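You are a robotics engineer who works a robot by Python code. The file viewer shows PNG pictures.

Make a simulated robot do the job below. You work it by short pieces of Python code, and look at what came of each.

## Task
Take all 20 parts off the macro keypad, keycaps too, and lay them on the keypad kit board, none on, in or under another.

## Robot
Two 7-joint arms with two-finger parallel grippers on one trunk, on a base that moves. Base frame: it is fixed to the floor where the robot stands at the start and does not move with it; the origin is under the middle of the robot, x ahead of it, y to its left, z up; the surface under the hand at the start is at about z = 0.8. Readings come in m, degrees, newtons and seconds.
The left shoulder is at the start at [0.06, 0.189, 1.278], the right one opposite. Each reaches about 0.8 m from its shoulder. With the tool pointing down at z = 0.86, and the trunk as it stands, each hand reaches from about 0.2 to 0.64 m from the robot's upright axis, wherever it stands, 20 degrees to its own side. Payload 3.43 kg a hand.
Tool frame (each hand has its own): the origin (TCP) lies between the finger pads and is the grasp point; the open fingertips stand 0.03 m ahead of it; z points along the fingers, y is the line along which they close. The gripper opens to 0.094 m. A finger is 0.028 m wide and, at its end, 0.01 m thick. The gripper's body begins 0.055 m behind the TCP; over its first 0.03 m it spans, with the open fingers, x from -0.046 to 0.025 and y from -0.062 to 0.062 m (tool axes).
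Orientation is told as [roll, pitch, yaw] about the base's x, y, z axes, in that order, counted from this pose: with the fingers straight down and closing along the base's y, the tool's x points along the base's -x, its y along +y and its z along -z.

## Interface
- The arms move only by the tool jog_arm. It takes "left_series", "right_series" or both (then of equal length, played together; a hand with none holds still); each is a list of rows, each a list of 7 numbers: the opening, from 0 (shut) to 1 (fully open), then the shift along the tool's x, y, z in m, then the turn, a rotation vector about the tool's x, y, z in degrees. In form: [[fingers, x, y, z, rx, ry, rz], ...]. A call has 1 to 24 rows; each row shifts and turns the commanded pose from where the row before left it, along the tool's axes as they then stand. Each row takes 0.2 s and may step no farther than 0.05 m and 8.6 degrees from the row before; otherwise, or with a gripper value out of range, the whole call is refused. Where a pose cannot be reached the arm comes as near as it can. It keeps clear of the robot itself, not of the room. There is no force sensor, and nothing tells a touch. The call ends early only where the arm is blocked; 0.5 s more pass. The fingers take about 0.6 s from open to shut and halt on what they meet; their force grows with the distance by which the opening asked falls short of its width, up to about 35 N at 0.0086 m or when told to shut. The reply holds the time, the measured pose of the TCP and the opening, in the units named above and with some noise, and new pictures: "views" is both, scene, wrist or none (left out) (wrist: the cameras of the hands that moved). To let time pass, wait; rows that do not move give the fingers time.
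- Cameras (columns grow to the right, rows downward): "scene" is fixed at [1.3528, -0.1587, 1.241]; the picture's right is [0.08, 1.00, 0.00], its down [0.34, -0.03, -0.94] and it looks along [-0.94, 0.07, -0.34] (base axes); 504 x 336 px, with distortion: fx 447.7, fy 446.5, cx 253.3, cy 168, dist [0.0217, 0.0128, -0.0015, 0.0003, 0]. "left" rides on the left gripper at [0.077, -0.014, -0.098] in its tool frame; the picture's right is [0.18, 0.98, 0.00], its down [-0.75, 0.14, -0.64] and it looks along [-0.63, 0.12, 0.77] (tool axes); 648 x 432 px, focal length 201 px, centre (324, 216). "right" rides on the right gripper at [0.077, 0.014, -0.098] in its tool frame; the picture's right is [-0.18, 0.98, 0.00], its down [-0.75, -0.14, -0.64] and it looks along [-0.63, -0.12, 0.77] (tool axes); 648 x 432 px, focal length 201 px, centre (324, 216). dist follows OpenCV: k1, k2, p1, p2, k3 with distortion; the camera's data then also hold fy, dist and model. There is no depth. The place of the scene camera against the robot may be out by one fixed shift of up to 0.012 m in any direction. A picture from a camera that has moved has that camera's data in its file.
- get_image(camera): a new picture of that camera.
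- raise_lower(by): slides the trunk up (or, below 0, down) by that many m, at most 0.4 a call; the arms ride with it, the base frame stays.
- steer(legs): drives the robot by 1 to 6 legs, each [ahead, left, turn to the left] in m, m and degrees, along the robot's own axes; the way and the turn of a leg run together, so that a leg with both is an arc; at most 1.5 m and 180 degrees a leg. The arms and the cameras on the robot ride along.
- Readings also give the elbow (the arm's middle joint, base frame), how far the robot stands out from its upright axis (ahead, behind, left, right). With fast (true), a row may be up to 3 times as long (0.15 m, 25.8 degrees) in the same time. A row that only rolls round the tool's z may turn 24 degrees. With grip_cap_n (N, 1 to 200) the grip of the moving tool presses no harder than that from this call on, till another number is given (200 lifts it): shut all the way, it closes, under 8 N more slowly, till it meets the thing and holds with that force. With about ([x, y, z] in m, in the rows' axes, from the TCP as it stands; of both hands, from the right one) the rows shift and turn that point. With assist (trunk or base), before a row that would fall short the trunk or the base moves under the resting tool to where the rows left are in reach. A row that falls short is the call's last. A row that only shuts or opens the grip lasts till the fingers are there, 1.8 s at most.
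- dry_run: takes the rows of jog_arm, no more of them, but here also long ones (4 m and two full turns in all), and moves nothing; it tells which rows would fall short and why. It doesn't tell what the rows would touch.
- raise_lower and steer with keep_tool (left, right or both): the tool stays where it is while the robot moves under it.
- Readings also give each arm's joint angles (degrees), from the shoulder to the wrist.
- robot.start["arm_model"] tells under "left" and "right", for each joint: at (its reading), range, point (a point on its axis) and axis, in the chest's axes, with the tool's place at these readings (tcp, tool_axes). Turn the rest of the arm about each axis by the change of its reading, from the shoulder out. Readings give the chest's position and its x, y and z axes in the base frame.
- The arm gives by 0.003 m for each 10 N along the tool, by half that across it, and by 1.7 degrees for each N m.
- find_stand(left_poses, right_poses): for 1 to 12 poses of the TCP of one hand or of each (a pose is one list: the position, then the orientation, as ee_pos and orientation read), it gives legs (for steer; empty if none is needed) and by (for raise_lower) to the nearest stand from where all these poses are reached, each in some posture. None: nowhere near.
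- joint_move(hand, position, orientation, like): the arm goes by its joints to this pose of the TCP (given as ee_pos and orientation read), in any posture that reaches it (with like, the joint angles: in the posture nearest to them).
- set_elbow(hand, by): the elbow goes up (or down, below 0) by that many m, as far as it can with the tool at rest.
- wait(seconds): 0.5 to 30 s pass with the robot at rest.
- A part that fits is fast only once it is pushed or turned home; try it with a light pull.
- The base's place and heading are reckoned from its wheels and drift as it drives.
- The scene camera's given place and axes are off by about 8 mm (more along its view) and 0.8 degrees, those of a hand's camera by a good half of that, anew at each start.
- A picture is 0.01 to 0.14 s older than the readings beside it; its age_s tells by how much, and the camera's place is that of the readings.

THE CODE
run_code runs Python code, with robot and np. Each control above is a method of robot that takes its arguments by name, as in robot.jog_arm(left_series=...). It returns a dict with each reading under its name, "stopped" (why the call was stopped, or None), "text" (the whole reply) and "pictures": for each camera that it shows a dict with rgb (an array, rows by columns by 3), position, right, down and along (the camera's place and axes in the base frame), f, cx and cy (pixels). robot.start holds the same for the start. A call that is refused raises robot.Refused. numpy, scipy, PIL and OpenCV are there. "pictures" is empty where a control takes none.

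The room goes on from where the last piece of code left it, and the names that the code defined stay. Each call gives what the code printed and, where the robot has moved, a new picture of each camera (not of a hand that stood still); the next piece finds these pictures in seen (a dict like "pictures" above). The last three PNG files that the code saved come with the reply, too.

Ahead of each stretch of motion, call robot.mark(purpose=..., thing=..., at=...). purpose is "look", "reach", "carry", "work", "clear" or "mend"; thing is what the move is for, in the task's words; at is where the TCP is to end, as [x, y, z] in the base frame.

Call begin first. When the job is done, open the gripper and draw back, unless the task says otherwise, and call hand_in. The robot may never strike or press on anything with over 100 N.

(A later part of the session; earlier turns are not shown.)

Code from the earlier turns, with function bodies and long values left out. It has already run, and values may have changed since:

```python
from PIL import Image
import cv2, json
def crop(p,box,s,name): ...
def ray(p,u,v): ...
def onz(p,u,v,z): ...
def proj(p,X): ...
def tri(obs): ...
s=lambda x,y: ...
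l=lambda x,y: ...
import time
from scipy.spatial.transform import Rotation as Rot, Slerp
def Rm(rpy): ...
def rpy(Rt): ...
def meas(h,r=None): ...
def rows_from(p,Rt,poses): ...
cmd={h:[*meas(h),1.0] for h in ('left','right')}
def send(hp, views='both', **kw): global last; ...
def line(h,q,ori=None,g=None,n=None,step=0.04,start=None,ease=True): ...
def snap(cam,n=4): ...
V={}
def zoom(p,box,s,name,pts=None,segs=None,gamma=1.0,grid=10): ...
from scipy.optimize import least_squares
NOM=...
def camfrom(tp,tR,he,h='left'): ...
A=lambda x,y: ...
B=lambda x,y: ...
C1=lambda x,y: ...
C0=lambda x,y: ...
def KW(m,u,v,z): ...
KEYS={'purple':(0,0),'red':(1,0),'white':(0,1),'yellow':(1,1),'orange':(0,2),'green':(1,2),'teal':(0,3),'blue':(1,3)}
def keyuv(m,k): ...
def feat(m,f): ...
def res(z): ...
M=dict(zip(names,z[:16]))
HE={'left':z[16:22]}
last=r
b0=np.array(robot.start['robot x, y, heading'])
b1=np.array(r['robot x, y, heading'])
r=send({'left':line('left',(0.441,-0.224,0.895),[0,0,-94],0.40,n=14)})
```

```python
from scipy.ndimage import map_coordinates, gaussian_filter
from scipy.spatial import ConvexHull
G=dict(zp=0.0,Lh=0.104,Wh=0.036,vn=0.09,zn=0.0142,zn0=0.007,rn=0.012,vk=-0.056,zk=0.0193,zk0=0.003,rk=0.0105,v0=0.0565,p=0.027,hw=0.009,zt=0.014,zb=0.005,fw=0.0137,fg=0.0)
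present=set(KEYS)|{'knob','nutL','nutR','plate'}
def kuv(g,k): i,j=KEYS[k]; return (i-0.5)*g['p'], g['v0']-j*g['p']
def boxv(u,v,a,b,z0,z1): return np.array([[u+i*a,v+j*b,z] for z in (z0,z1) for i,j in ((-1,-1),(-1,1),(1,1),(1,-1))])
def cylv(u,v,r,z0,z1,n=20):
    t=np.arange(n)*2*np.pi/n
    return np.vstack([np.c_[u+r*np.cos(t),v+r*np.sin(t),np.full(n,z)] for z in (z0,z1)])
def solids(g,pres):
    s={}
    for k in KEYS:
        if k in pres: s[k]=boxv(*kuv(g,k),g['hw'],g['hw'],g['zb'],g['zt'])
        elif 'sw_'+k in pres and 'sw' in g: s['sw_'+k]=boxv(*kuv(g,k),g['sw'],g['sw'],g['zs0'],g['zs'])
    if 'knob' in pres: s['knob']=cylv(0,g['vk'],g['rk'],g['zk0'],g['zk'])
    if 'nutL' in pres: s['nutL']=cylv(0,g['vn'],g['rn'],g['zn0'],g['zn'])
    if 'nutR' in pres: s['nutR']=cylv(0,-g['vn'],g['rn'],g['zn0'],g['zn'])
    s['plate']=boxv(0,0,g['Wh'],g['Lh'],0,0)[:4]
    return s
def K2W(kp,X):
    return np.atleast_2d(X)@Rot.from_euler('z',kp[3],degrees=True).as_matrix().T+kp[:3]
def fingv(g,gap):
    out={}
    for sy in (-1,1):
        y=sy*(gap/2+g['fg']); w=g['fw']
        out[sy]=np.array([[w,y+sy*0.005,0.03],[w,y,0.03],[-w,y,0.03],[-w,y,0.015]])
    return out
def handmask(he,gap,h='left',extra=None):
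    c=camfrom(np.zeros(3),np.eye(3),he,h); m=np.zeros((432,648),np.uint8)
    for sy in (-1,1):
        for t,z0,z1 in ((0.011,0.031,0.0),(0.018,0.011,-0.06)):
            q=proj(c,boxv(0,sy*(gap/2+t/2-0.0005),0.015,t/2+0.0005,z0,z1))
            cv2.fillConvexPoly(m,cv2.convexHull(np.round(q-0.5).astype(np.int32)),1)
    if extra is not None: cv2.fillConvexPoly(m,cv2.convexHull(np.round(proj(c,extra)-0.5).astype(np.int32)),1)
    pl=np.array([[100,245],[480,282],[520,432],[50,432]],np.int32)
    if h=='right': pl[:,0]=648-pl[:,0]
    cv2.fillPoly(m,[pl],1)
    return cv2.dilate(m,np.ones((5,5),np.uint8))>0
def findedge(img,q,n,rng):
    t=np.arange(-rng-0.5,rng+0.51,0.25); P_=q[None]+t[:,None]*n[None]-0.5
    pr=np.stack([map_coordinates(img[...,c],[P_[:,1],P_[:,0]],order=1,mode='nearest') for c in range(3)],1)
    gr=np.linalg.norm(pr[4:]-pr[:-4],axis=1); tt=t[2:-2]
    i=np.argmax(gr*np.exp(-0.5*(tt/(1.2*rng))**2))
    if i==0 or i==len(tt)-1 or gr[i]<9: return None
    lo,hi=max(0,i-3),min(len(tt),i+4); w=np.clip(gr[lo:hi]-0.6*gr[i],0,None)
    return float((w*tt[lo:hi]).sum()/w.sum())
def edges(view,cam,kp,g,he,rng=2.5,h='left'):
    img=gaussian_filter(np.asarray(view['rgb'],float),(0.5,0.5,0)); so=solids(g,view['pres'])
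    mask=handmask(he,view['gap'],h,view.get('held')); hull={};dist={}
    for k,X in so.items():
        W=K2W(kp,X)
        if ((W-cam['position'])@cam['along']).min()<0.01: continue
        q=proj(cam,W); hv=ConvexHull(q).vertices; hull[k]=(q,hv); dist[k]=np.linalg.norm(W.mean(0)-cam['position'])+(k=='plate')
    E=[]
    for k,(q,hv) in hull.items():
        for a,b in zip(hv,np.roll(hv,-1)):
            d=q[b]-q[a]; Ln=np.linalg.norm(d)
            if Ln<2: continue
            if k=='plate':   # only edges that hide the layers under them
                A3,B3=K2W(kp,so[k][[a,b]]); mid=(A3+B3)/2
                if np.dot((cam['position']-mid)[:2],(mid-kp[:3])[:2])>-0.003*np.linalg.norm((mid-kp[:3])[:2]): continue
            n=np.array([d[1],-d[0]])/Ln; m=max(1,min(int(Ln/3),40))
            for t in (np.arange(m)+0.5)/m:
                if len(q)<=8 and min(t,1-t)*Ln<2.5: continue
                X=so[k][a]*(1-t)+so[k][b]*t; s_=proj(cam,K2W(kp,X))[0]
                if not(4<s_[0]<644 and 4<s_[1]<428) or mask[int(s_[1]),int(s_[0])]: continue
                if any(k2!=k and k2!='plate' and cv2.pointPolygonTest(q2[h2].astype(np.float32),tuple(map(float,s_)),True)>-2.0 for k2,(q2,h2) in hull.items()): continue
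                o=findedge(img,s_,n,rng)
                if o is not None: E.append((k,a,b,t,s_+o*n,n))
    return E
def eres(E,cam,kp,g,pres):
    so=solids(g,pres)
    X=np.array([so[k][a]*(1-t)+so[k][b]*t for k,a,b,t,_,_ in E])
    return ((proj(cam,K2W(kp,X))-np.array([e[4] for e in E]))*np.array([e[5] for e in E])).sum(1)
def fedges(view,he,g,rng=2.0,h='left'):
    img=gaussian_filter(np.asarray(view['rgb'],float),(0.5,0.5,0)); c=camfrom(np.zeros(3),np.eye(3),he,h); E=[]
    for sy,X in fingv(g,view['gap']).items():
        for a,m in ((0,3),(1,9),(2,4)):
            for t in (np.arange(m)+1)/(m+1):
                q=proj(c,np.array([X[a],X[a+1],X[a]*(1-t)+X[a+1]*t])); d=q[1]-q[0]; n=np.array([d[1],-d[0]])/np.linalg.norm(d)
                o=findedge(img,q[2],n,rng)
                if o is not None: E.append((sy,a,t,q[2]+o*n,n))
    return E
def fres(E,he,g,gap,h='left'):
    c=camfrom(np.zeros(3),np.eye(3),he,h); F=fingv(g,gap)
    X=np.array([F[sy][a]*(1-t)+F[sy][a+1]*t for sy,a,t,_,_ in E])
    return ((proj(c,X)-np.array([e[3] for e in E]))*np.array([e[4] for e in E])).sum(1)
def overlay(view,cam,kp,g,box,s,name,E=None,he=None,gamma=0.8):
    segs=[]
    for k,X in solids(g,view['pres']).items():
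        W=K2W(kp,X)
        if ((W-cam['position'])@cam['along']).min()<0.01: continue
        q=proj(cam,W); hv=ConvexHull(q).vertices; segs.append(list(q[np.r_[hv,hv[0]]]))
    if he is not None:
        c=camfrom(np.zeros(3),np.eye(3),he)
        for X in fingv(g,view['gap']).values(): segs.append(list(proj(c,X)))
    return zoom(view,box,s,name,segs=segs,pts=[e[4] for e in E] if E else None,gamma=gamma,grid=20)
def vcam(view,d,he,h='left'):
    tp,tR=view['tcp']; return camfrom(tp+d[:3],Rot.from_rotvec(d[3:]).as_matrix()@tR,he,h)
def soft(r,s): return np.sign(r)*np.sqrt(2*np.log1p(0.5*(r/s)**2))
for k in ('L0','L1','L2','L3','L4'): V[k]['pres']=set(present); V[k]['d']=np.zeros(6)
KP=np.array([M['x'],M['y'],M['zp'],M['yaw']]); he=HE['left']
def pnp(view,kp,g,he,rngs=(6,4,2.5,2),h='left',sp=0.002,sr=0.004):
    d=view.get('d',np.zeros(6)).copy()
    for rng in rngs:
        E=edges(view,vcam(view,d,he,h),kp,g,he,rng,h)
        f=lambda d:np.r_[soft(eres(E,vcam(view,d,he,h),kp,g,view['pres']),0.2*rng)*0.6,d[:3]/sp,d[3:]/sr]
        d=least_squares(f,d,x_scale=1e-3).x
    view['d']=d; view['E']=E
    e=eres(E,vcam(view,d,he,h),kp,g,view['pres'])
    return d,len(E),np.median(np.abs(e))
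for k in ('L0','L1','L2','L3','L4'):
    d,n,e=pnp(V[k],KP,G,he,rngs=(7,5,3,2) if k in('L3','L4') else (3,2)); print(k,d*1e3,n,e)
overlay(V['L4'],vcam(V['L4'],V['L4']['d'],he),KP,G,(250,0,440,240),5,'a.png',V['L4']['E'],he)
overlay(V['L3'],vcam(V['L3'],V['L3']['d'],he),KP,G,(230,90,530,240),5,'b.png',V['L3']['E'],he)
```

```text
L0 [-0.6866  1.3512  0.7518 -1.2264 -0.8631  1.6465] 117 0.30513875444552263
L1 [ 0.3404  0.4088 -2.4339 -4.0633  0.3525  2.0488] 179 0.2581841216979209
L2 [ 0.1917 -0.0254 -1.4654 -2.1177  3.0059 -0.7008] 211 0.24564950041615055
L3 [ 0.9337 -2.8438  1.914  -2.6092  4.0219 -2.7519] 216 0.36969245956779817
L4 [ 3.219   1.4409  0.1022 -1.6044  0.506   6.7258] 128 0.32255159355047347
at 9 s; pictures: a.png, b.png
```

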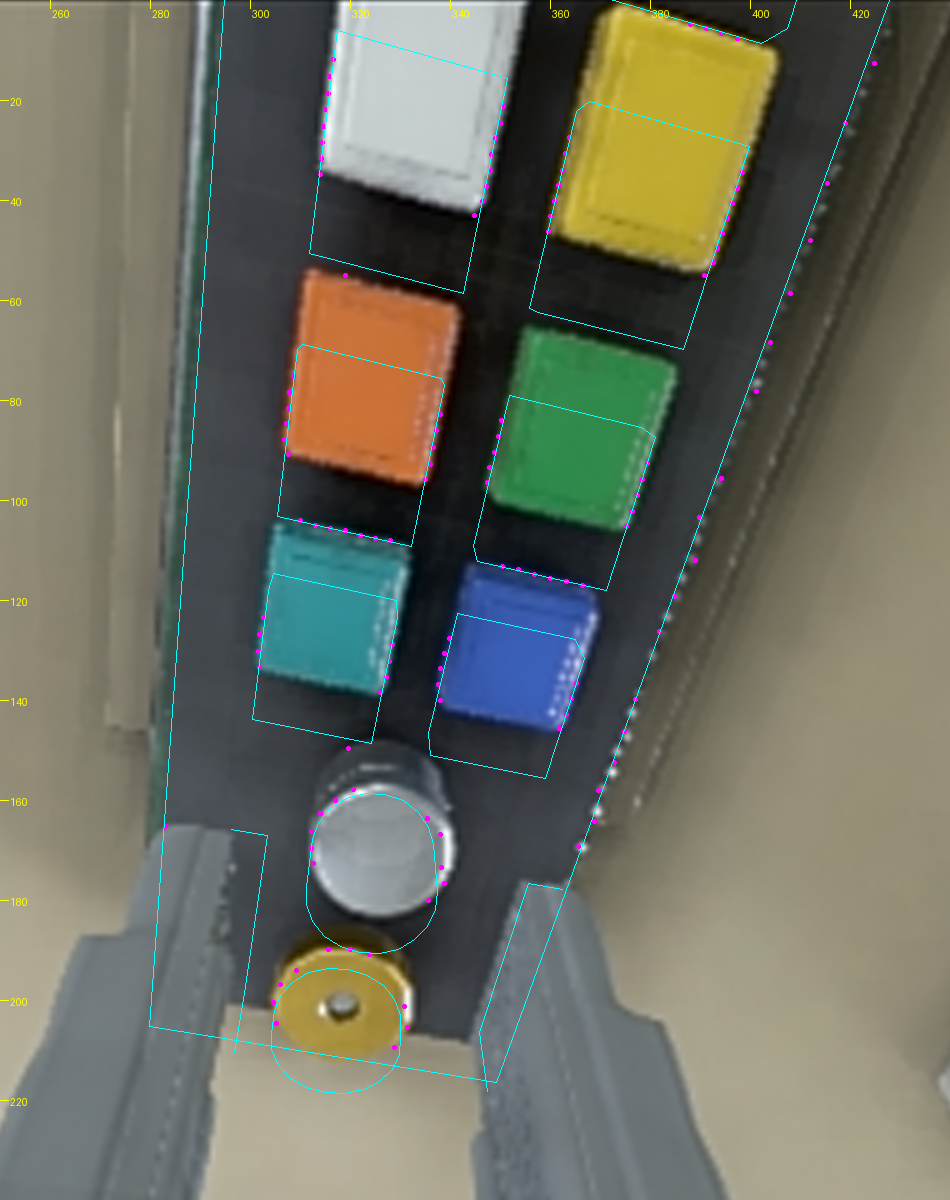

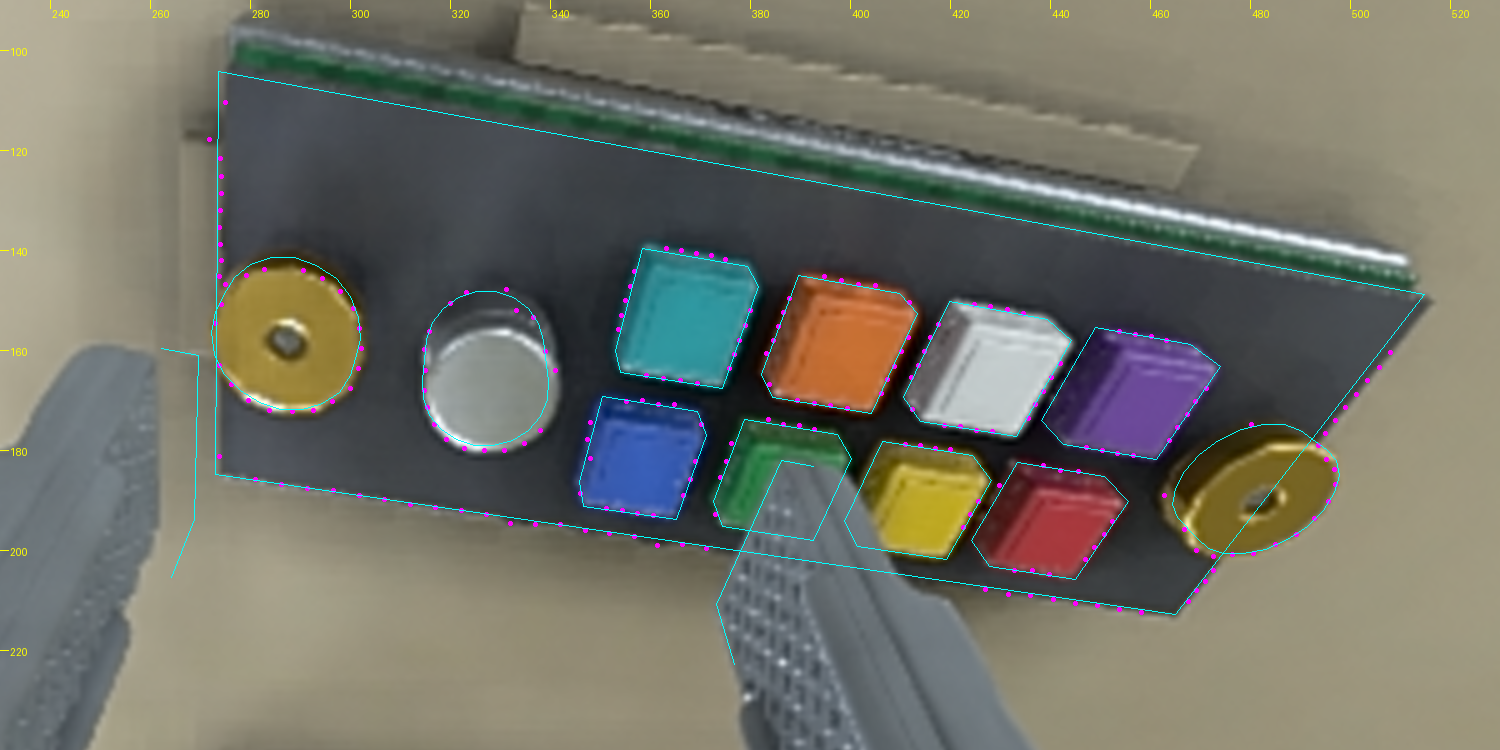

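```python
G['fg']=0.0024; he=np.array([0.0,0.0002,-0.002,*HE['left'][3:]])
KP=np.array([M['x']-0.0015,M['y']+0.0024,M['zp'],M['yaw']])
for k in ('L0','L1','L2','L3','L4'): V[k]['d']=np.zeros(6)
V['L4']['d']=np.array([0.001,-0.004,0,0,0,0.]); V['L3']['d']=np.array([0.001,-0.003,0,0,0,0.])
for k in ('L0','L1','L2','L3','L4'):
    d,n,e=pnp(V[k],KP,G,he,rngs=(5,4,3,2)); print(k,d*1e3,n,e)
FREE=['Lh','Wh','vn','zn','zn0','rn','vk','zk','zk0','rk','v0','p','hw','zt','zb','fw','fg']
KP2=KP.copy()
def bundle(keysA,keysB,he,KP,KP2,G,iters=3,FREE=FREE):
    ks=keysA+keysB; g0=dict(G)
    z=np.r_[he,KP,KP2,[G[f] for f in FREE],np.concatenate([V[k]['d'] for k in ks])]
    def un(z):
        g=dict(G); g.update(zip(FREE,z[14:14+len(FREE)])); return z[:6],z[6:10],z[10:14],g,z[14+len(FREE):].reshape(-1,6)
    for it in range(iters):
        he,kp,kp2,g,D=un(z)
        Es={k:edges(V[k],vcam(V[k],D[i],he),kp if k in keysA else kp2,g,he,2.0) for i,k in enumerate(ks)}
        Fs={k:fedges(V[k],he,g,2.5 if it==0 else 1.5) for k in ks if V[k].get('held') is None}
        def f(z):
            he,kp,kp2,g,D=un(z)
            o=[he[:3]/0.004,he[3:]/0.008,(kp2-kp)/[0.004,0.004,0.0003,0.5],[(g['p']-0.027)/0.0001],[(g[f]-g0[f])/0.003 for f in FREE]]
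            for i,k in enumerate(ks):
                o+=[D[i,:3]/0.0009,D[i,3:]/0.0025,0.6*soft(eres(Es[k],vcam(V[k],D[i],he),kp if k in keysA else kp2,g,V[k]['pres']),0.3)]
                if k in Fs: o.append(0.6*soft(fres(Fs[k],he,g,V[k]['gap']),0.3))
            return np.concatenate(o)
        s=least_squares(f,z,x_scale='jac',max_nfev=25); z=s.x
    he,kp,kp2,g,D=un(z); sd=np.sqrt(np.diag(np.linalg.inv(s.jac.T@s.jac)))
    for i,k in enumerate(ks):
        V[k]['d']=D[i].copy(); V[k]['E']=Es[k]
        print(k,np.round(D[i]*1e3,1),np.median(np.abs(eres(Es[k],vcam(V[k],D[i],he),kp if k in keysA else kp2,g,V[k]['pres']))).round(2),np.median(np.abs(fres(Fs[k],he,g,V[k]['gap']))).round(2) if k in Fs else '')
    print('he',he[:3]*1e3,np.degrees(he[3:]),'sd',sd[:6]*1e3); print('kp',kp,'kp2',kp2,sd[10:14]); print({f:round(g[f]*1e3,2) for f in FREE})
    return he.copy(),kp.copy(),kp2.copy(),g
t=time.time()
he,KP,KP2,G=bundle(['L0','L1','L2'],['L3','L4'],he,KP,KP2,G); print(time.time()-t)
overlay(V['L4'],vcam(V['L4'],V['L4']['d'],he),KP2,G,(250,0,440,240),5,'a.png',V['L4']['E'],he)
overlay(V['L3'],vcam(V['L3'],V['L3']['d'],he),KP2,G,(230,90,530,240),5,'b.png',V['L3']['E'],he)
```

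```text
L0 [-2.781   1.2996  0.6202 -1.487   1.5533  0.339 ] 117 0.3161334528608919
L1 [-2.7649  0.6845 -2.2472 -4.295   2.1496  1.3849] 176 0.2267830917662847
L2 [-3.2295  0.2523 -1.1924 -2.2269  3.6505 -1.3285] 211 0.2508629831727466
L3 [-2.6941 -2.6181  2.5072 -3.8809  4.4512 -3.6025] 218 0.3981230446454813
L4 [-0.9806 -1.2883  0.1703 -7.5325 -0.7281  7.1171] 249 0.20533495576749136
L0 [-0.  -0.4  0.2 -1.6 -0.9  0.7] 0.2 0.12
L1 [-0.2  0.2 -1.   0.3 -0.3  0.3] 0.16 0.16
L2 [ 0.1  0.3 -0.4  0.9 -0.2 -1.2] 0.14 0.11
L3 [-0.6 -1.4  1.  -3.   0.2 -2.4] 0.17 0.15
L4 [ 0.6  1.3  0.2  0.2 -3.   2.5] 0.14 0.15
he [0.7768 1.4572 4.3259] [ 0.1342 -0.4293  0.3104] sd [0.4315 0.3371 0.5593 1.8112 2.1732 1.6885]
kp [ 0.4478 -0.1645  0.8312 -5.1112] kp2 [ 0.4473 -0.1639  0.831  -5.1457] [0.0007 0.0007 0.0009 0.1407]
{'Lh': np.float64(103.37), 'Wh': np.float64(36.55), 'vn': np.float64(89.09), 'zn': np.float64(13.82), 'zn0': np.float64(13.94), 'rn': np.float64(12.67), 'vk': np.float64(-55.49), 'zk': np.float64(19.84), 'zk0': np.float64(2.86), 'rk': np.float64(11.06), 'v0': np.float64(55.47), 'p': np.float64(26.97), 'hw': np.float64(9.08), 'zt': np.float64(13.0), 'zb': np.float64(4.06), 'fw': np.float64(13.66), 'fg': np.float64(0.73)}
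33.91989350318909
at 9 s; pictures: a.png, b.png
```

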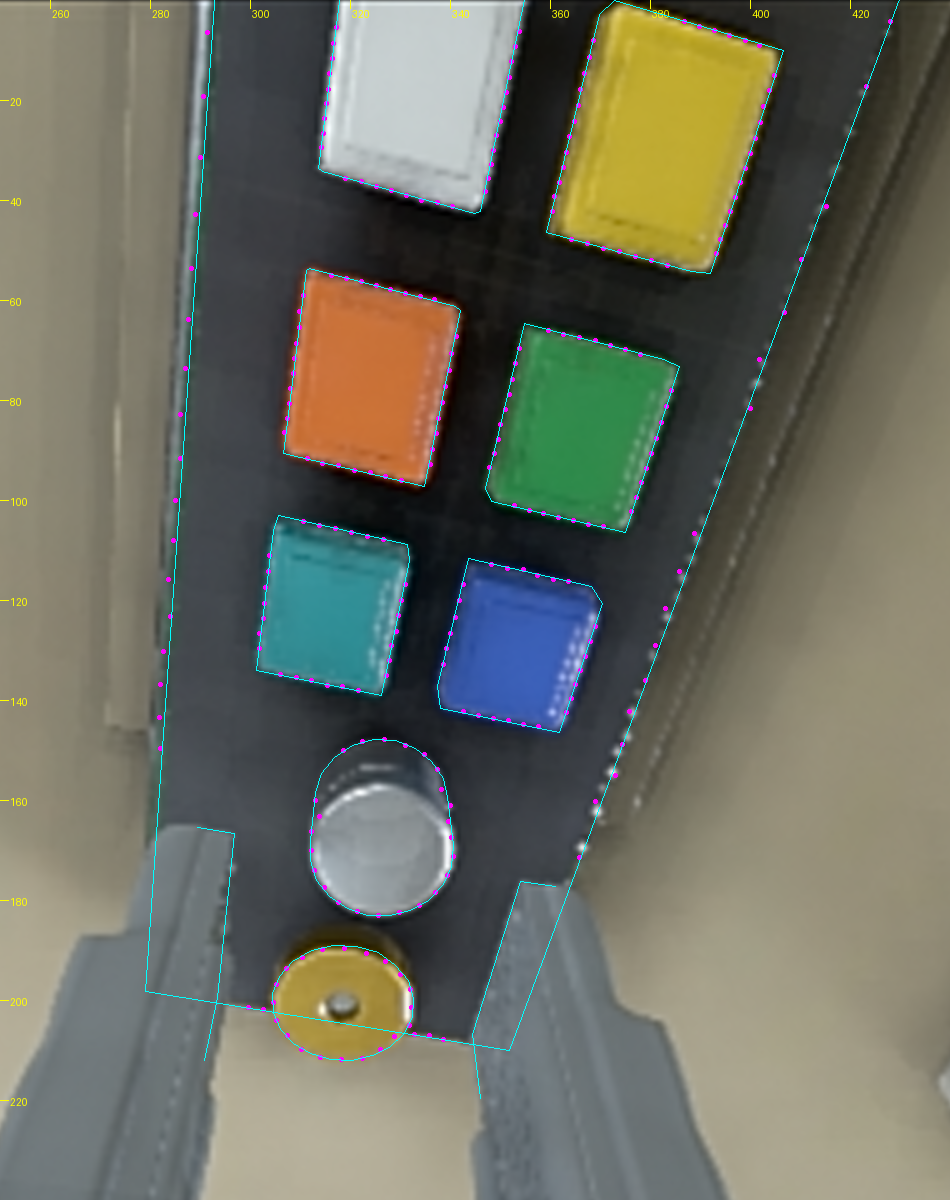

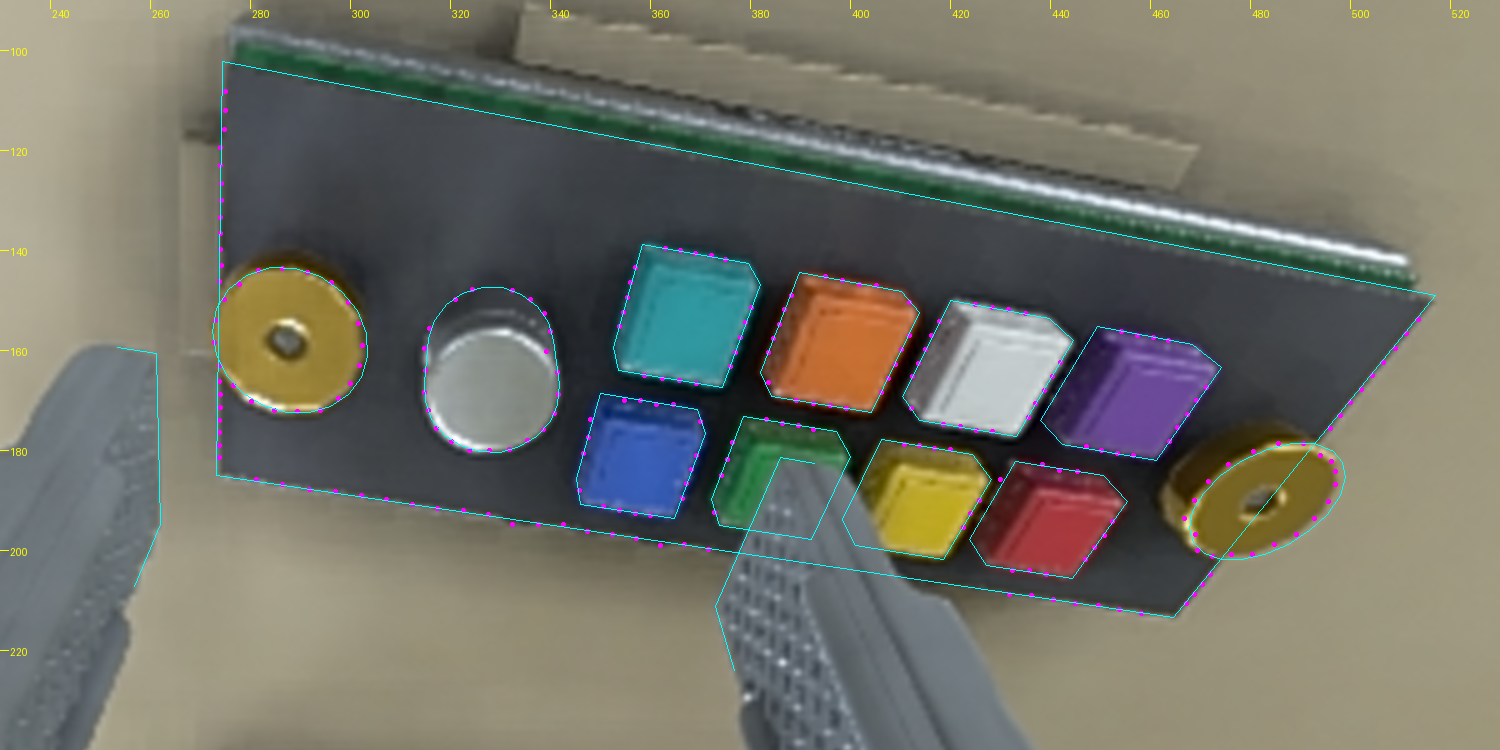

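```python
def tile(items,name,cols=3):
    w=max(i.width for i in items);h=max(i.height for i in items); rows=(len(items)+cols-1)//cols
    im=Image.new('RGB',(w*cols,h*rows))
    for k,i in enumerate(items): im.paste(i,((k%cols)*w,(k//cols)*h))
    im.save(name)
def zc(k,u,v,r=16,s=12): return zoom(V[k],(u-r,v-r,u+r,v+r),s,None,grid=5)
tile([zc('L0',431,99),zc('L1',588,101),zc('L0',44,173),zc('L1',30,235),zc('L3',90,272),zc('L0',360,234),zc('L2',128,255),zc('L3',107,245),zc('L4',433,265,20,9)],'a.png')
zoom(V['L4'],(150,0,300,260),5,'b.png',grid=20)
```

```text
at 9 s; pictures: a.png, b.png
```

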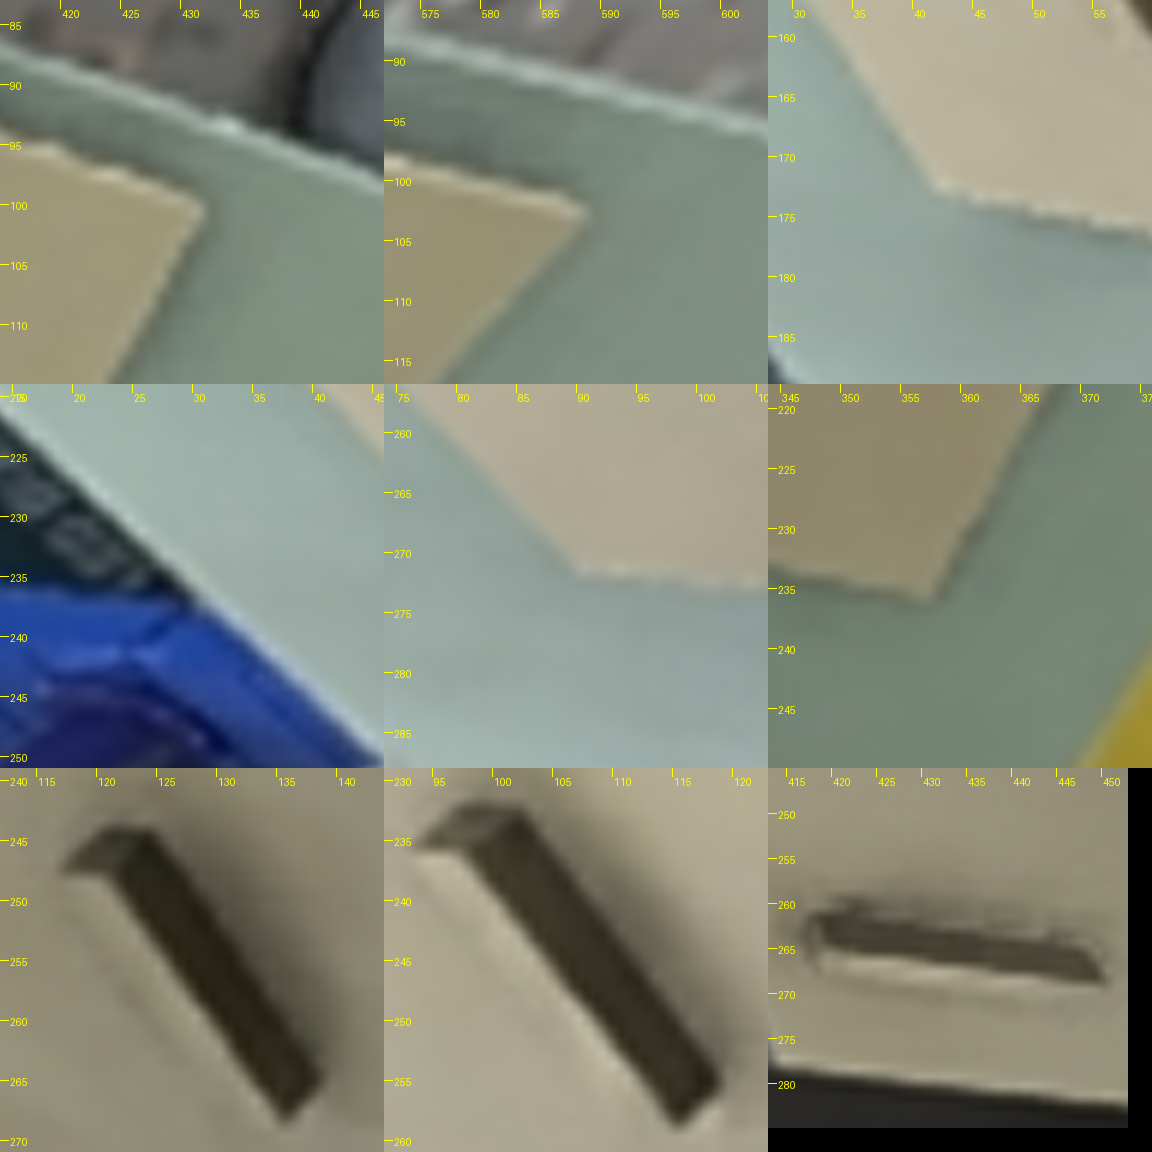

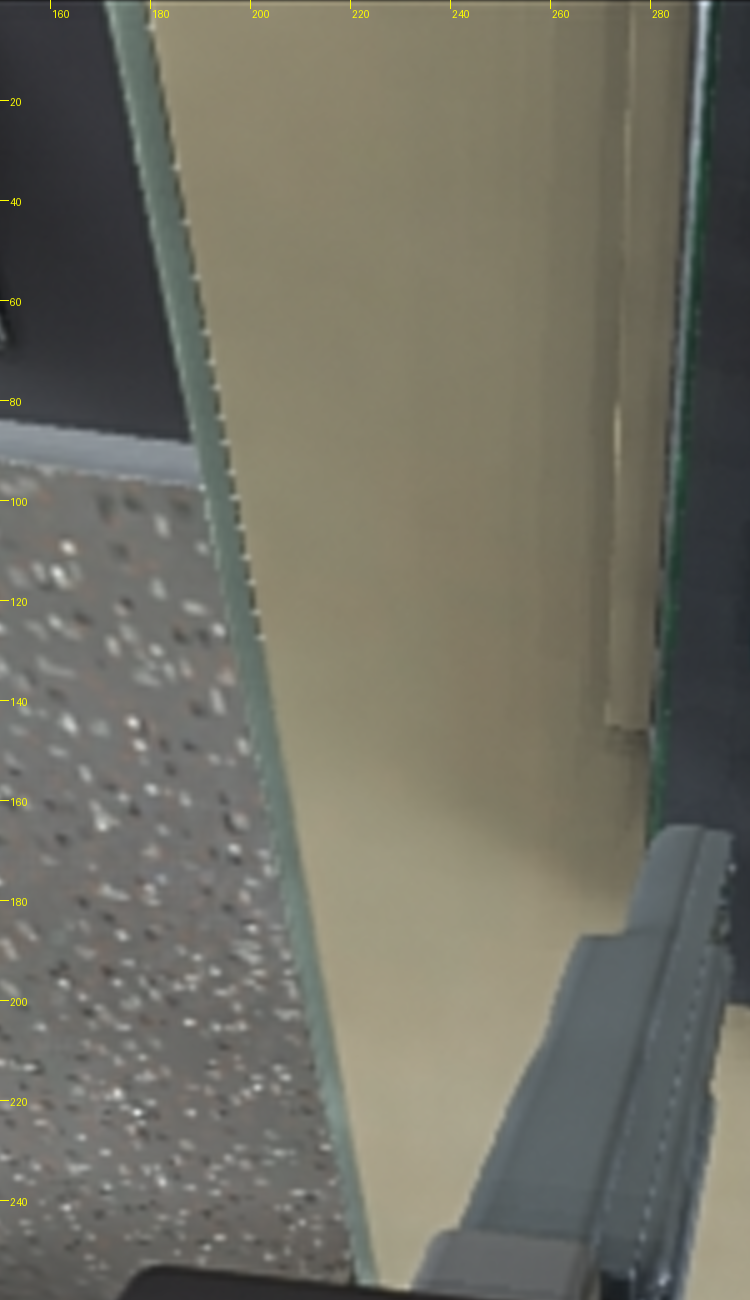

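```python
CV={k:vcam(V[k],V[k]['d'],he) for k in ('L0','L1','L2','L3','L4')}
W2K=lambda kp,X:(np.atleast_2d(X)-kp[:3])@Rot.from_euler('z',kp[3],degrees=True).as_matrix()
for nm,o in [('NL',[('L0',432.3,100),('L1',589.3,102.2)]),('FR',[('L0',41.8,173),('L3',90,272.3)]),
   ('rib foot near',[('L2',124.5,243.8),('L3',102.5,232.2)]),('rib top far',[('L2',135.8,268.8),('L3',115.6,259.3),('L4',450.8,269.2)]),('rib foot far',[('L2',139,265),('L3',119.2,255.3),('L4',448.3,265)])]:
    X,e=tri([(CV[k],u,v) for k,u,v in o]); print(nm,X,W2K(KP2,X),e)
for z in (0.802,0.806,0.81):
    print(z,[W2K(KP2,onz(CV[k],u,v,z))[0,:2] for k,u,v in [('L4',180.5,5),('L4',202.5,128),('L0',432.3,100),('L1',589.3,102.2),('L0',358,236.3),('L0',41.8,173)]])
# automatic near-edge points
def edgepts(k,z,vs,u0=-0.1085):
    img=gaussian_filter(V[k]['rgb'],(0.5,0.5,0)); out=[]
    for v in vs:
        q=proj(CV[k],K2W(KP2,[[u0,v,z-KP2[2]],[u0,v+0.01,z-KP2[2]]])); d=q[1]-q[0]; n=np.array([d[1],-d[0]])/np.linalg.norm(d)
        if not(5<q[0,0]<643 and 5<q[0,1]<250): continue
        o=findedge(img,q[0],n,3)
        if o is not None: out.append(q[0]+o*n)
    return out
u0=W2K(KP2,onz(CV['L4'],202.5,128,0.806))[0,0]
for k in CV:
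    pts=edgepts(k,0.806,np.arange(-0.1,0.38,0.01),u0)
    print(k,len(pts),[np.median([W2K(KP2,onz(CV[k],*q,z))[0,0] for q in pts]).round(4) for z in (0.802,0.806,0.81)] if pts else '')
```

```text
NL [0.3743 0.2454 0.8058] [[-0.1094  0.401  -0.0252]] [array([-0.,  0.]), array([ 0. , -0.1])]
FR [ 0.68   -0.5869  0.811 ] [[ 0.2697 -0.4005 -0.02  ]] [array([-0.5, -0. ]), array([ 0.7, -0.2])]
rib foot near [-0.1938  0.504   1.4713] [[-0.6984  0.6077  0.6403]] [array([ 5.9, -5.8]), array([-6.2,  5.6])]
rib top far [ 0.2925 -0.0635  1.0657] [[-0.1632  0.0861  0.2346]] [array([ 76.4, -42.9]), array([-177.8,  -34.8]), array([91.8, -7.5])]
rib foot far [ 0.3011 -0.0722  1.062 ] [[-0.1539  0.0781  0.231 ]] [array([ 85.7, -47. ]), array([-195.6,  -38.9]), array([98.2, -8.7])]
0.802 [array([-0.1122,  0.0171]), array([-0.1123, -0.0611]), array([-0.1093,  0.4029]), array([-0.1094,  0.4055]), array([0.2765, 0.4053]), array([ 0.2779, -0.4116])]
0.806 [array([-0.1101,  0.0171]), array([-0.1102, -0.0595]), array([-0.1095,  0.4009]), array([-0.1093,  0.4008]), array([0.2728, 0.4032]), array([ 0.2741, -0.4062])]
0.81 [array([-0.1081,  0.017 ]), array([-0.1082, -0.0579]), array([-0.1097,  0.3989]), array([-0.1093,  0.3961]), array([0.269 , 0.4012]), array([ 0.2704, -0.4007])]
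L0 44 [np.float64(-0.1096), np.float64(-0.1098), np.float64(-0.1099)]
L1 44 [np.float64(-0.1098), np.float64(-0.1097), np.float64(-0.1096)]
L2 30 [np.float64(-0.1096), np.float64(-0.1093), np.float64(-0.109)]
L3 16 [np.float64(-0.1106), np.float64(-0.1098), np.float64(-0.1091)]
L4 12 [np.float64(-0.1123), np.float64(-0.1102), np.float64(-0.1082)]
at 9 s; pictures: none, as the robot has not moved
```

```python
KP=KP2.copy(); ZB=0.8062; YK=KP[3]
tp,tR=V['L4']['tcp']; cmd['left'][0]=tp+V['L4']['d'][:3]; print(cmd['left'][0])
def kw(u,v,z): q=K2W(KP,[u,v,0])[0]; q[2]=z; return q
def op(w): return float(np.clip((w-0.0008)/0.0932,0,1))
def hold(h,g,n=1,start=None):
    p,Rt,_=start if start is not None else cmd[h]; return [(p,Rt,g)]*n
def look(name,held=None,rngs=(4,2.5,2)):
    v=snap('left',3); v['meas']=v['tcp']; v['tcp']=(cmd['left'][0].copy(),cmd['left'][1].copy()); v['pres']=set(present); v['held']=held; V[name]=v
    d,n,e=pnp(v,KP,G,he,rngs)
    print(name,'true-cmd mm',np.round(d[:3]*1e3,1),'deg',np.round(np.degrees(d[3:]),2),'n',n,'med',round(e,2))
    return v
kn=kw(0,G['vk'],0.868); print(kn)
path=line('left',kn+[0,0,0.016],[0,0,YK-90],n=2,ease=False); path+=line('left',kn,start=path[-1],n=3)
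r=send({'left':path})
v=look('K0')
robot.mark(purpose='work',thing='knob',at=[*map(float,kn+[0,0,0.02])])
r=send({'left':hold('left',0.0)})
V['S5']=snap('scene',6)
r=send({'left':line('left',kn+[0,0,0.005],n=3,ease=False)})
V['S6']=snap('scene',6); v=look('K1')
tile([zoom(V[k],(160,170,280,225),10,None,gamma=0.7) for k in ('S5','S6')],'a.png',1)
tile([overlay(V[k],vcam(V[k],V[k]['d'],he),KP,G,(260,60,410,240),5,None,None,he) for k in ('K0','K1')],'b.png',2)
```

```text
[ 0.4402 -0.2254  0.8967]
[ 0.4424 -0.2191  0.868 ]
left t 10.6 pos [ 0.4428 -0.2193  0.8686] err mm [ 0.4 -0.2  0.6] ori [-0.4, 0.4, -95.0] gap 0.0381 stopped None
K0 true-cmd mm [0.4 0.2 0.4] deg [ 0.32 -0.11  0.27] n 313 med 0.14
left t 11.2 pos [ 0.4424 -0.2191  0.8688] err mm [0.  0.  0.8] ori [0.0, 0.3, -94.9] gap 0.0204 stopped None
left t 12.1 pos [ 0.4428 -0.2175  0.8714] err mm [ 0.4  1.6 -1.6] ori [-0.1, -0.1, -95.1] gap 0.0204 stopped None
K1 true-cmd mm [ 0.   0.3 -4.1] deg [ 0.46 -0.29  0.36] n 282 med 0.14
at 12 s; pictures: scene, left, a.png, b.png
```

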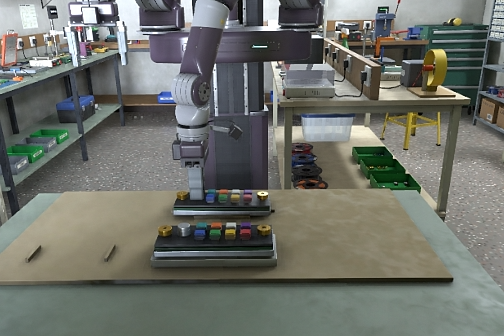

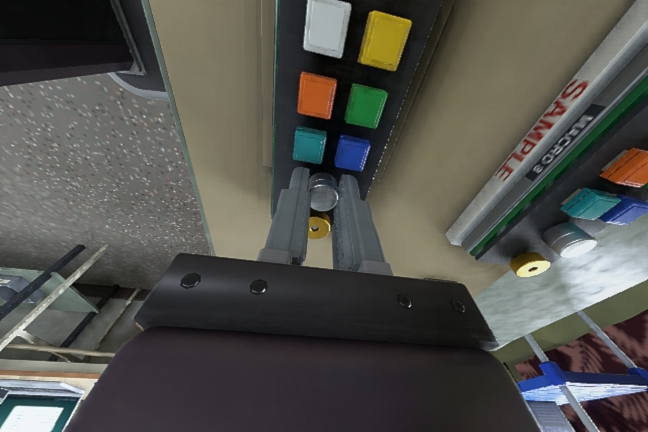

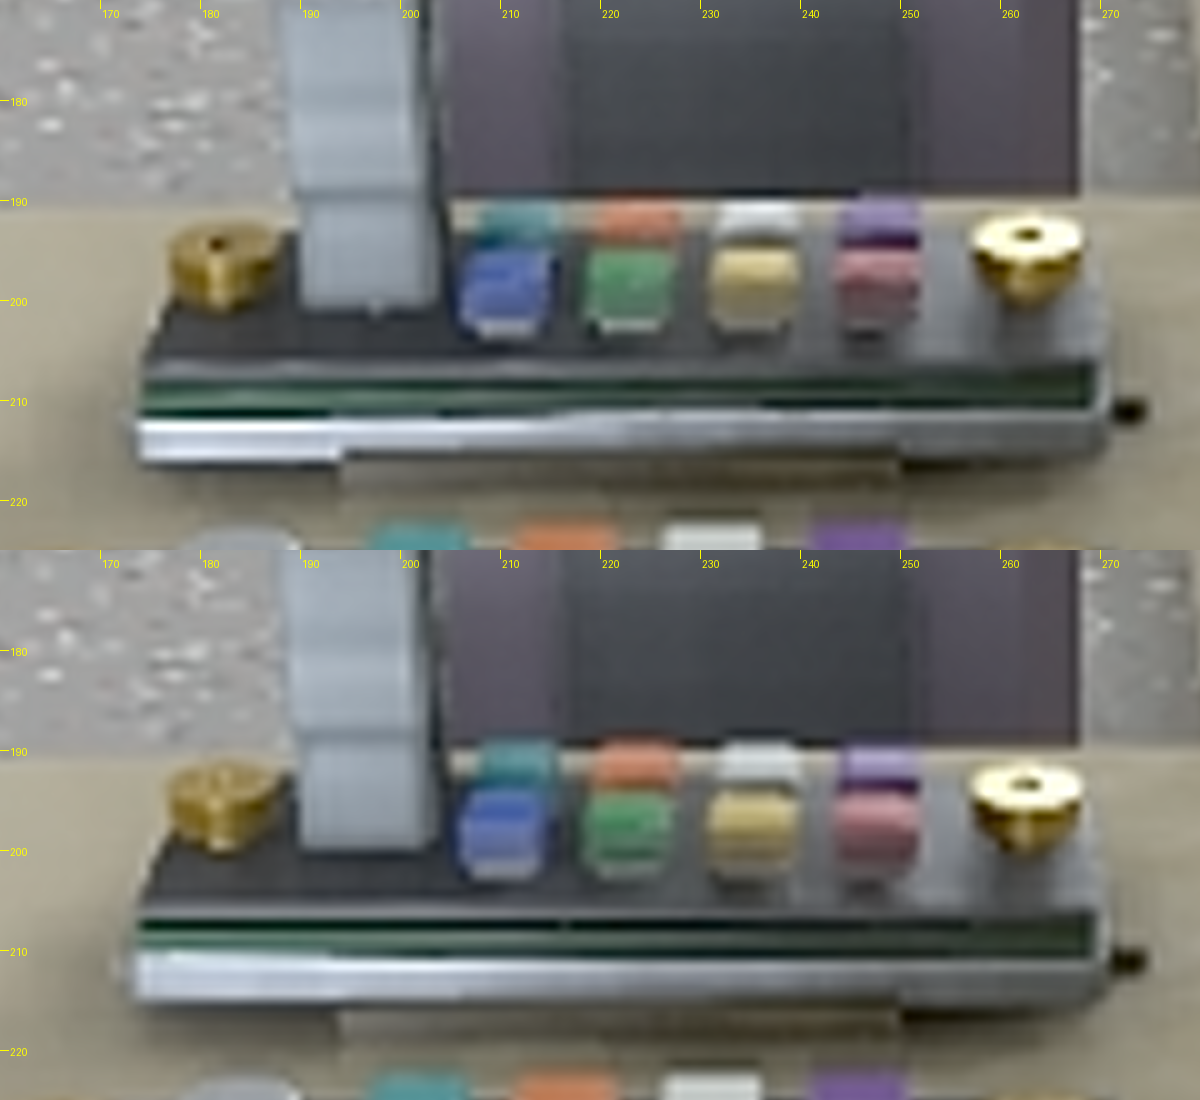

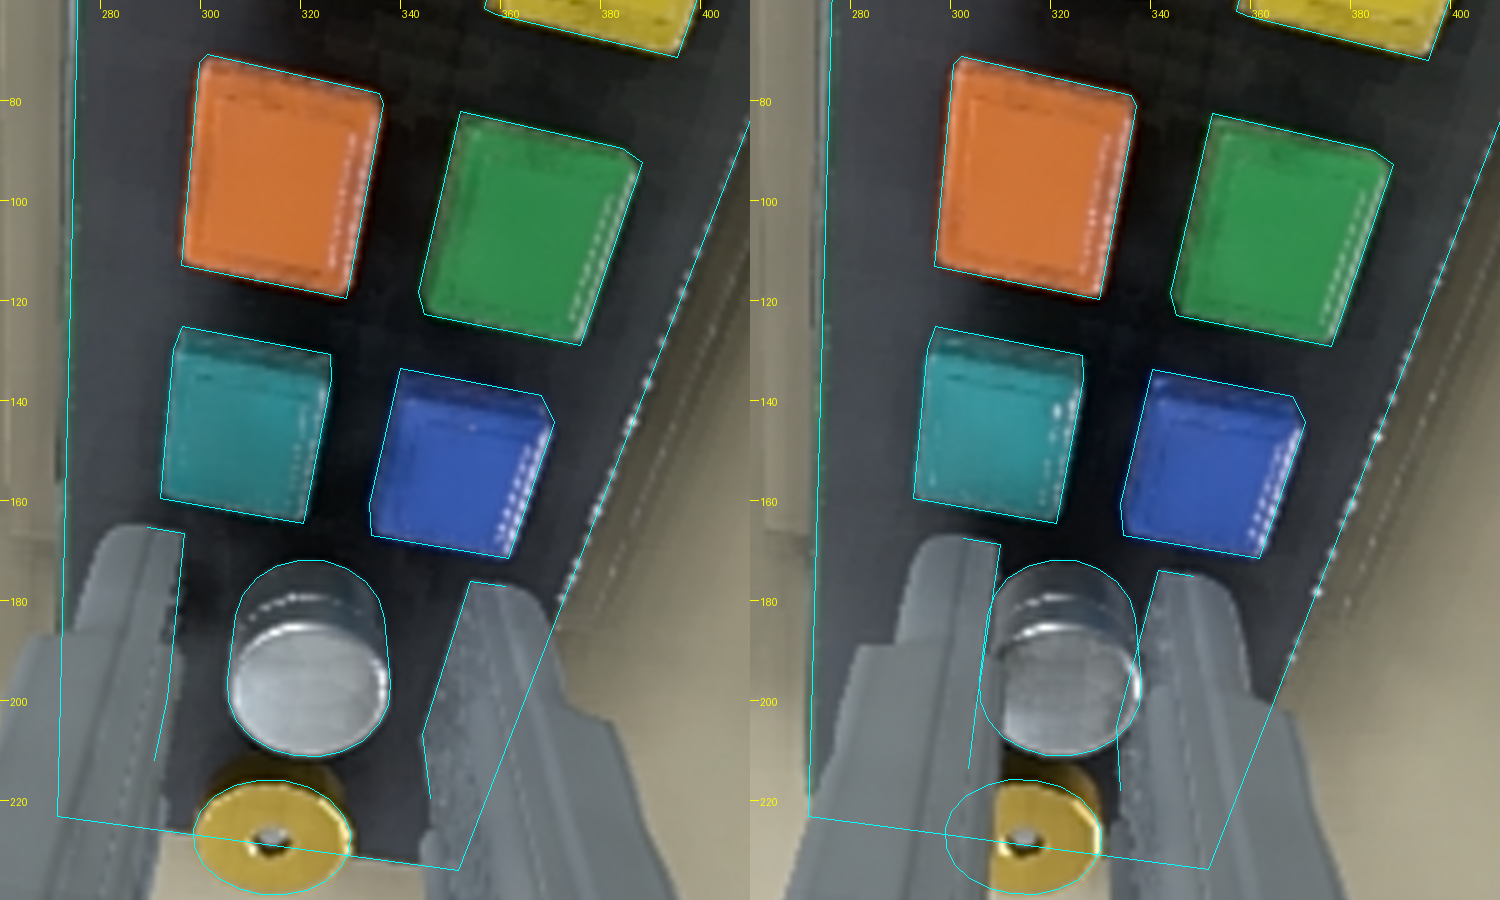

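```python
def holdpose(v,z,th=62,u=0.0):
    Rt=Rot.from_euler('z',YK,degrees=True).as_matrix()@Rot.from_euler('x',th,degrees=True).as_matrix()@Rm([0,0,-90])
    return kw(u,v,z)+Rt@np.array([0.0137,0,-0.03]),Rt
q,Rq=holdpose(-0.098,0.855); print(q,rpy(Rq))
path=line('right',q,rpy(Rq),op(0.036),n=20)
q2,_=holdpose(-0.09,0.828)
p2=path+line('right',q2,start=path[-1],n=2)
r=robot.dry_run(right_series=rows_from(*cmd['right'][:2],p2)); print(r['text'])
print(np.abs(np.array(rows_from(*cmd['right'][:2],p2))).max(0))
```

```text
[ 0.4367 -0.2814  0.8812] [  0.      62.     -95.1457]
right hand would fall short: row 16, 17, 18, 19 (row 16: joint 3, 6 at its end (1 is at the shoulder); short by 0.017 m and 6.0 degrees; another posture of the arm reaches the last pose; with assist the robot looks for a place from which the rows are in reach)
[0.9822 0.01   0.0086 0.0164 3.1781 2.9047 5.2892]
at 12 s; pictures: scene
```

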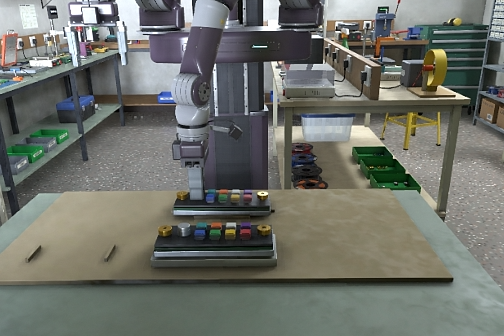

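```python
AM=robot.start['arm_model']
def fk(h,q,chest=None):
    m=AM[h]; c=np.array(chest if chest is not None else [0.0108,-0.1225,1.2778]); Rt=np.eye(3); t=np.zeros(3); pts=[]
    for i in range(7):
        p=np.array(m['point'][i]); a=np.array(m['axis'][i]); a=a/np.linalg.norm(a); pts.append(Rt@p+t+c)
        Ri=Rot.from_rotvec(a*np.radians(q[i]-m['at'][i])).as_matrix(); t=Rt@(p-Ri@p)+t; Rt=Rt@Ri
    return Rt@np.array(m['tcp'])+t+c, Rt@np.array(m['tool_axes']).T, np.array(pts)
for h in ('left','right'):
    p,Rt,_=fk(h,last[h+'_joint angles']); print(p,meas(h)[0],rpy(Rt))
def ik(h,p,Rt,q0):
    rg=np.array(AM[h]['range']); q0=np.clip(np.array(q0,float),rg[:,0]+3.1,rg[:,1]-3.1)
    def f(q):
        a,b,_=fk(h,q); return np.r_[(a-p)*1e3,Rot.from_matrix(b.T@Rt).as_rotvec(degrees=True)*3,(q-q0)*0.003]
    s=least_squares(f,q0,bounds=(rg[:,0]+3,rg[:,1]-3)); return s.x,np.abs(s.fun[:6]).max()
qn=np.array(last['right_joint angles']); print(qn)
for q0 in ([25,60,20,70,90,-80,0],[25,60,20,70,-90,-80,0],[25,60,20,70,90,-80,150],[25,60,20,70,-90,-80,-150],[25,60,20,70,90,40,0],[25,60,20,70,-90,40,0]):
    s,e=ik('right',q2,Rq,q0); print(np.round(s,1),round(e,2))
```

```text
[ 0.4405 -0.2182  0.8734] [ 0.4428 -0.2175  0.8714] [  0.0756  -0.2067 -95.0452]
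[ 0.2885 -0.425   1.1428] [ 0.2905 -0.4265  1.1404] [-0.0355 -0.0542 -0.0043]
[ 27.6   1.4  19.7 131.9   0.   27.  -27.6]
[ 19.3  94.9 -12.3  95.6  76.7  52.    1. ] 31.32
[  22.2   76.2   48.5   37.8 -114.7  -68.3 -161.9] 0.0
[   8.1  128.5  -13.8    5.   161.  -112.   169. ] 272.01
[  22.2   84.1   25.2   60.2 -111.9  -65.5 -168.9] 0.0
[ 19.3  94.9 -12.3  95.6  76.7  52.    1. ] 31.32
[ 19.3  94.9 -12.3  95.6  76.7  52.    1. ] 31.32
at 12 s; pictures: none, as the robot has not moved
```

```python
def holdpose(u,v,z,th,al):
    Rt=Rot.from_euler('z',YK-al,degrees=True).as_matrix()@Rot.from_euler('x',th,degrees=True).as_matrix()@Rm([0,0,-90])
    return kw(u,v,z)+Rt@np.array([0.0137,0,-0.03]),Rt
for th in (50,55,60,65):
    for al in (0,15,25,35,45):
        q,Rq=holdpose(0,-0.092,0.843,th,al); s,e=ik('right',q,Rq,[25,60,20,70,70,40,0])
        path=line('right',q+[0,-0.008,0.025],rpy(Rq),0.0,n=20); path+=line('right',q,start=path[-1],n=2)
        t=robot.dry_run(right_series=rows_from(*cmd['right'][:2],path))['text'] if e<1 else ''
        print(th,al,np.round(s),round(e,1),t[:150])
```

```text
50 0 [18. 73. 25. 75. 71. 52.  9.] 0.0 every row is in reach
50 15 [19. 67. 34. 79. 92. 50. -0.] 0.0 every row is in reach
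50 25 [ 18.  64.  40.  81. 106.  51.  -6.] 0.0 every row is in reach
50 35 [ 16.  53.  61.  70. 117.  52.  -5.] 0.0 every row is in reach
50 45 [ 13.  44.  79.  60. 129.  52.  -3.] 0.0 every row is in reach
55 0 [ 19.  92. -12.  98.  75.  52.   3.] 11.1 
55 15 [20. 67. 36. 76. 90. 52.  0.] 9.0 
55 25 [20. 46. 92. 28. 90. 52. 17.] 4.9 
55 35 [ 19.  44.  92.  36. 106.  52.   9.] 1.7 
55 45 [ 15.  42.  92.  44. 123.  52.   3.] 5.3 
60 0 [ 19.  92. -12.  98.  76.  52.   1.] 25.5 
60 15 [20. 69. 33. 78. 90. 52. -1.] 24.0 
60 25 [20. 46. 92. 28. 92. 52. 16.] 19.0 
60 35 [ 19.  45.  92.  35. 105.  52.  10.] 16.4 
60 45 [ 16.  43.  92.  42. 120.  52.   4.] 18.9 
65 0 [ 20.  92. -12.  99.  77.  52.   0.] 40.0 
65 15 [21. 73. 26. 83. 90. 52. -2.] 39.0 
65 25 [20. 47. 92. 28. 93. 52. 14.] 33.5 
65 35 [ 19.  46.  92.  34. 105.  52.  10.] 31.2 
65 45 [ 17.  44.  92.  40. 118.  52.   6.] 32.8
at 12 s; pictures: scene
```

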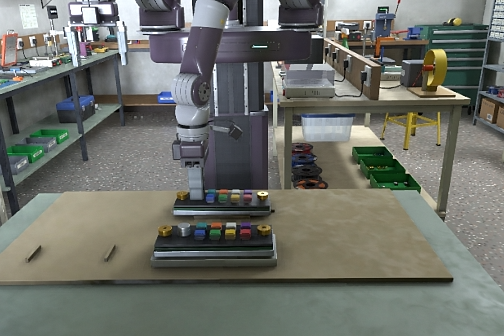

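```python
for al in (0,):
  for th in (62,):
    q,Rq=holdpose(0,-0.09,0.829,th,al)
    for q0 in ([22,76,48,38,-115,-68,-160],[22,65,60,38,-115,-68,-160],[22,90,10,70,-115,-68,-160]):
        s,e=ik('right',q,Rq,q0); print(th,al,np.round(s),round(e,1))
qp,Rq=holdpose(0,-0.105,0.865,62,0); sp,e=ik('right',qp,Rq,[22,70,52,40,-115,-68,-160]); print(qp,np.round(sp),e)
for t in np.linspace(0,1,11):
    p,Rt,pts=fk('right',qn+(sp-qn)*t); print(round(t,1),'tcp',p,'tip',p+0.03*Rt[:,2],'cam',p+Rt@NOM['right'][0],'wrist',pts[5])
```

```text
62 0 [  22.   76.   49.   38. -115.  -68. -162.] 0.0
62 0 [  22.   75.   54.   32. -115.  -69. -160.] 0.0
62 0 [  22.   84.   25.   61. -112.  -66. -169.] 0.0
[ 0.4361 -0.2884  0.8912] [  24.   67.   53.   42. -117.  -69. -161.] 1.2165909835104571e-05
0.0 tcp [ 0.2885 -0.425   1.1428] tip [ 0.2886 -0.425   1.1128] cam [ 0.2114 -0.4109  1.2407] wrist [ 0.2883 -0.4248  1.3478]
0.1 tcp [ 0.3447 -0.4663  1.1248] tip [ 0.3481 -0.4701  1.0952] cam [ 0.2581 -0.4736  1.2152] wrist [ 0.3214 -0.4403  1.3268]
0.2 tcp [ 0.4036 -0.4925  1.1058] tip [ 0.4112 -0.4982  1.0773] cam [ 0.3193 -0.5246  1.193 ] wrist [ 0.3514 -0.4537  1.3002]
0.3 tcp [ 0.4598 -0.5016  1.0847] tip [ 0.4719 -0.507   1.0577] cam [ 0.3889 -0.5556  1.1729] wrist [ 0.3777 -0.4648  1.2689]
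0.4 tcp [ 0.508  -0.4937  1.0606] tip [ 0.5238 -0.4967  1.0353] cam [ 0.4576 -0.5616  1.1532] wrist [ 0.3996 -0.4735  1.2335]
0.5 tcp [ 0.5427 -0.4707  1.0335] tip [ 0.5612 -0.4694  1.0099] cam [ 0.5147 -0.5428  1.1322] wrist [ 0.4167 -0.4794  1.1949]
0.6 tcp [ 0.56   -0.4363  1.0038] tip [ 0.5793 -0.4295  0.9818] cam [ 0.5511 -0.5043  1.1088] wrist [ 0.4284 -0.4826  1.154 ]
0.7 tcp [ 0.5573 -0.3955  0.9729] tip [ 0.5753 -0.3827  0.9525] cam [ 0.561  -0.4549  1.0833] wrist [ 0.4346 -0.483   1.1119]
0.8 tcp [ 0.5343 -0.3539  0.9424] tip [ 0.5488 -0.3353  0.9238] cam [ 0.5434 -0.4052  1.0565] wrist [ 0.4352 -0.4807  1.0694]
0.9 tcp [ 0.4926 -0.3167  0.9145] tip [ 0.5018 -0.2934  0.898 ] cam [ 0.5024 -0.3646  1.03  ] wrist [ 0.4302 -0.4759  1.0276]
1.0 tcp [ 0.4361 -0.2884  0.8912] tip [ 0.4385 -0.262   0.8771] cam [ 0.4455 -0.3398  1.0052] wrist [ 0.4199 -0.4687  0.9874]
at 12 s; pictures: none, as the robot has not moved
```

```python
qh,Rh=holdpose(0,-0.09,0.831,62,0)
robot.mark(purpose='reach',thing='macro keypad (to hold it down)',at=[*map(float,qh)])
r=robot.joint_move(hand='right',position=[*map(float,qp)],orientation=[*map(float,rpy(Rq))],like=[*map(float,sp)]); last=r
print(r['text'])
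cmd['right']=[qp.copy(),Rq.copy(),1.0]
V['R1']=snap('right'); V['S7']=snap('scene',6)
zoom(V['R1'],(200,40,480,260),5,'a.png',grid=20,gamma=0.8)
zoom(V['S7'],(60,90,280,230),6,'b.png',grid=20,gamma=0.8)
```

```text
time_s: 16.0
left_ee_pos: [0.4429, -0.2187, 0.873]
left_orientation: [-0.1, 0.0, -95.0]
left_finger_gap: 0.0204
left_joint angles: [-37.6, 70.5, 16.5, 65.1, 0.1, 28.0, -57.4]
left_elbow: [0.3145, -0.1223, 1.3031]
right_ee_pos: [0.4377, -0.289, 0.8907]
right_orientation: [-0.4, 62.0, -95.7]
right_finger_gap: 0.0937
right_joint angles: [24.3, 65.3, 52.9, 44.2, -116.7, -68.8, -162.1]
right_elbow: [0.3152, -0.4169, 1.2356]
trunk travel left (down, up): [-0.85, 0.14]
robot x, y, heading: [0.0094, -0.1228, 0.4]
stands out: [0.489, 0.232, 0.279, 0.398]
chest position: [0.0123, -0.1222, 1.2758]
chest axes: [[1.0, -0.0007, -0.002], [0.0007, 1.0, 0.0013], [0.002, -0.0013, 1.0]]
at 16 s; pictures: scene, right, a.png, b.png
```

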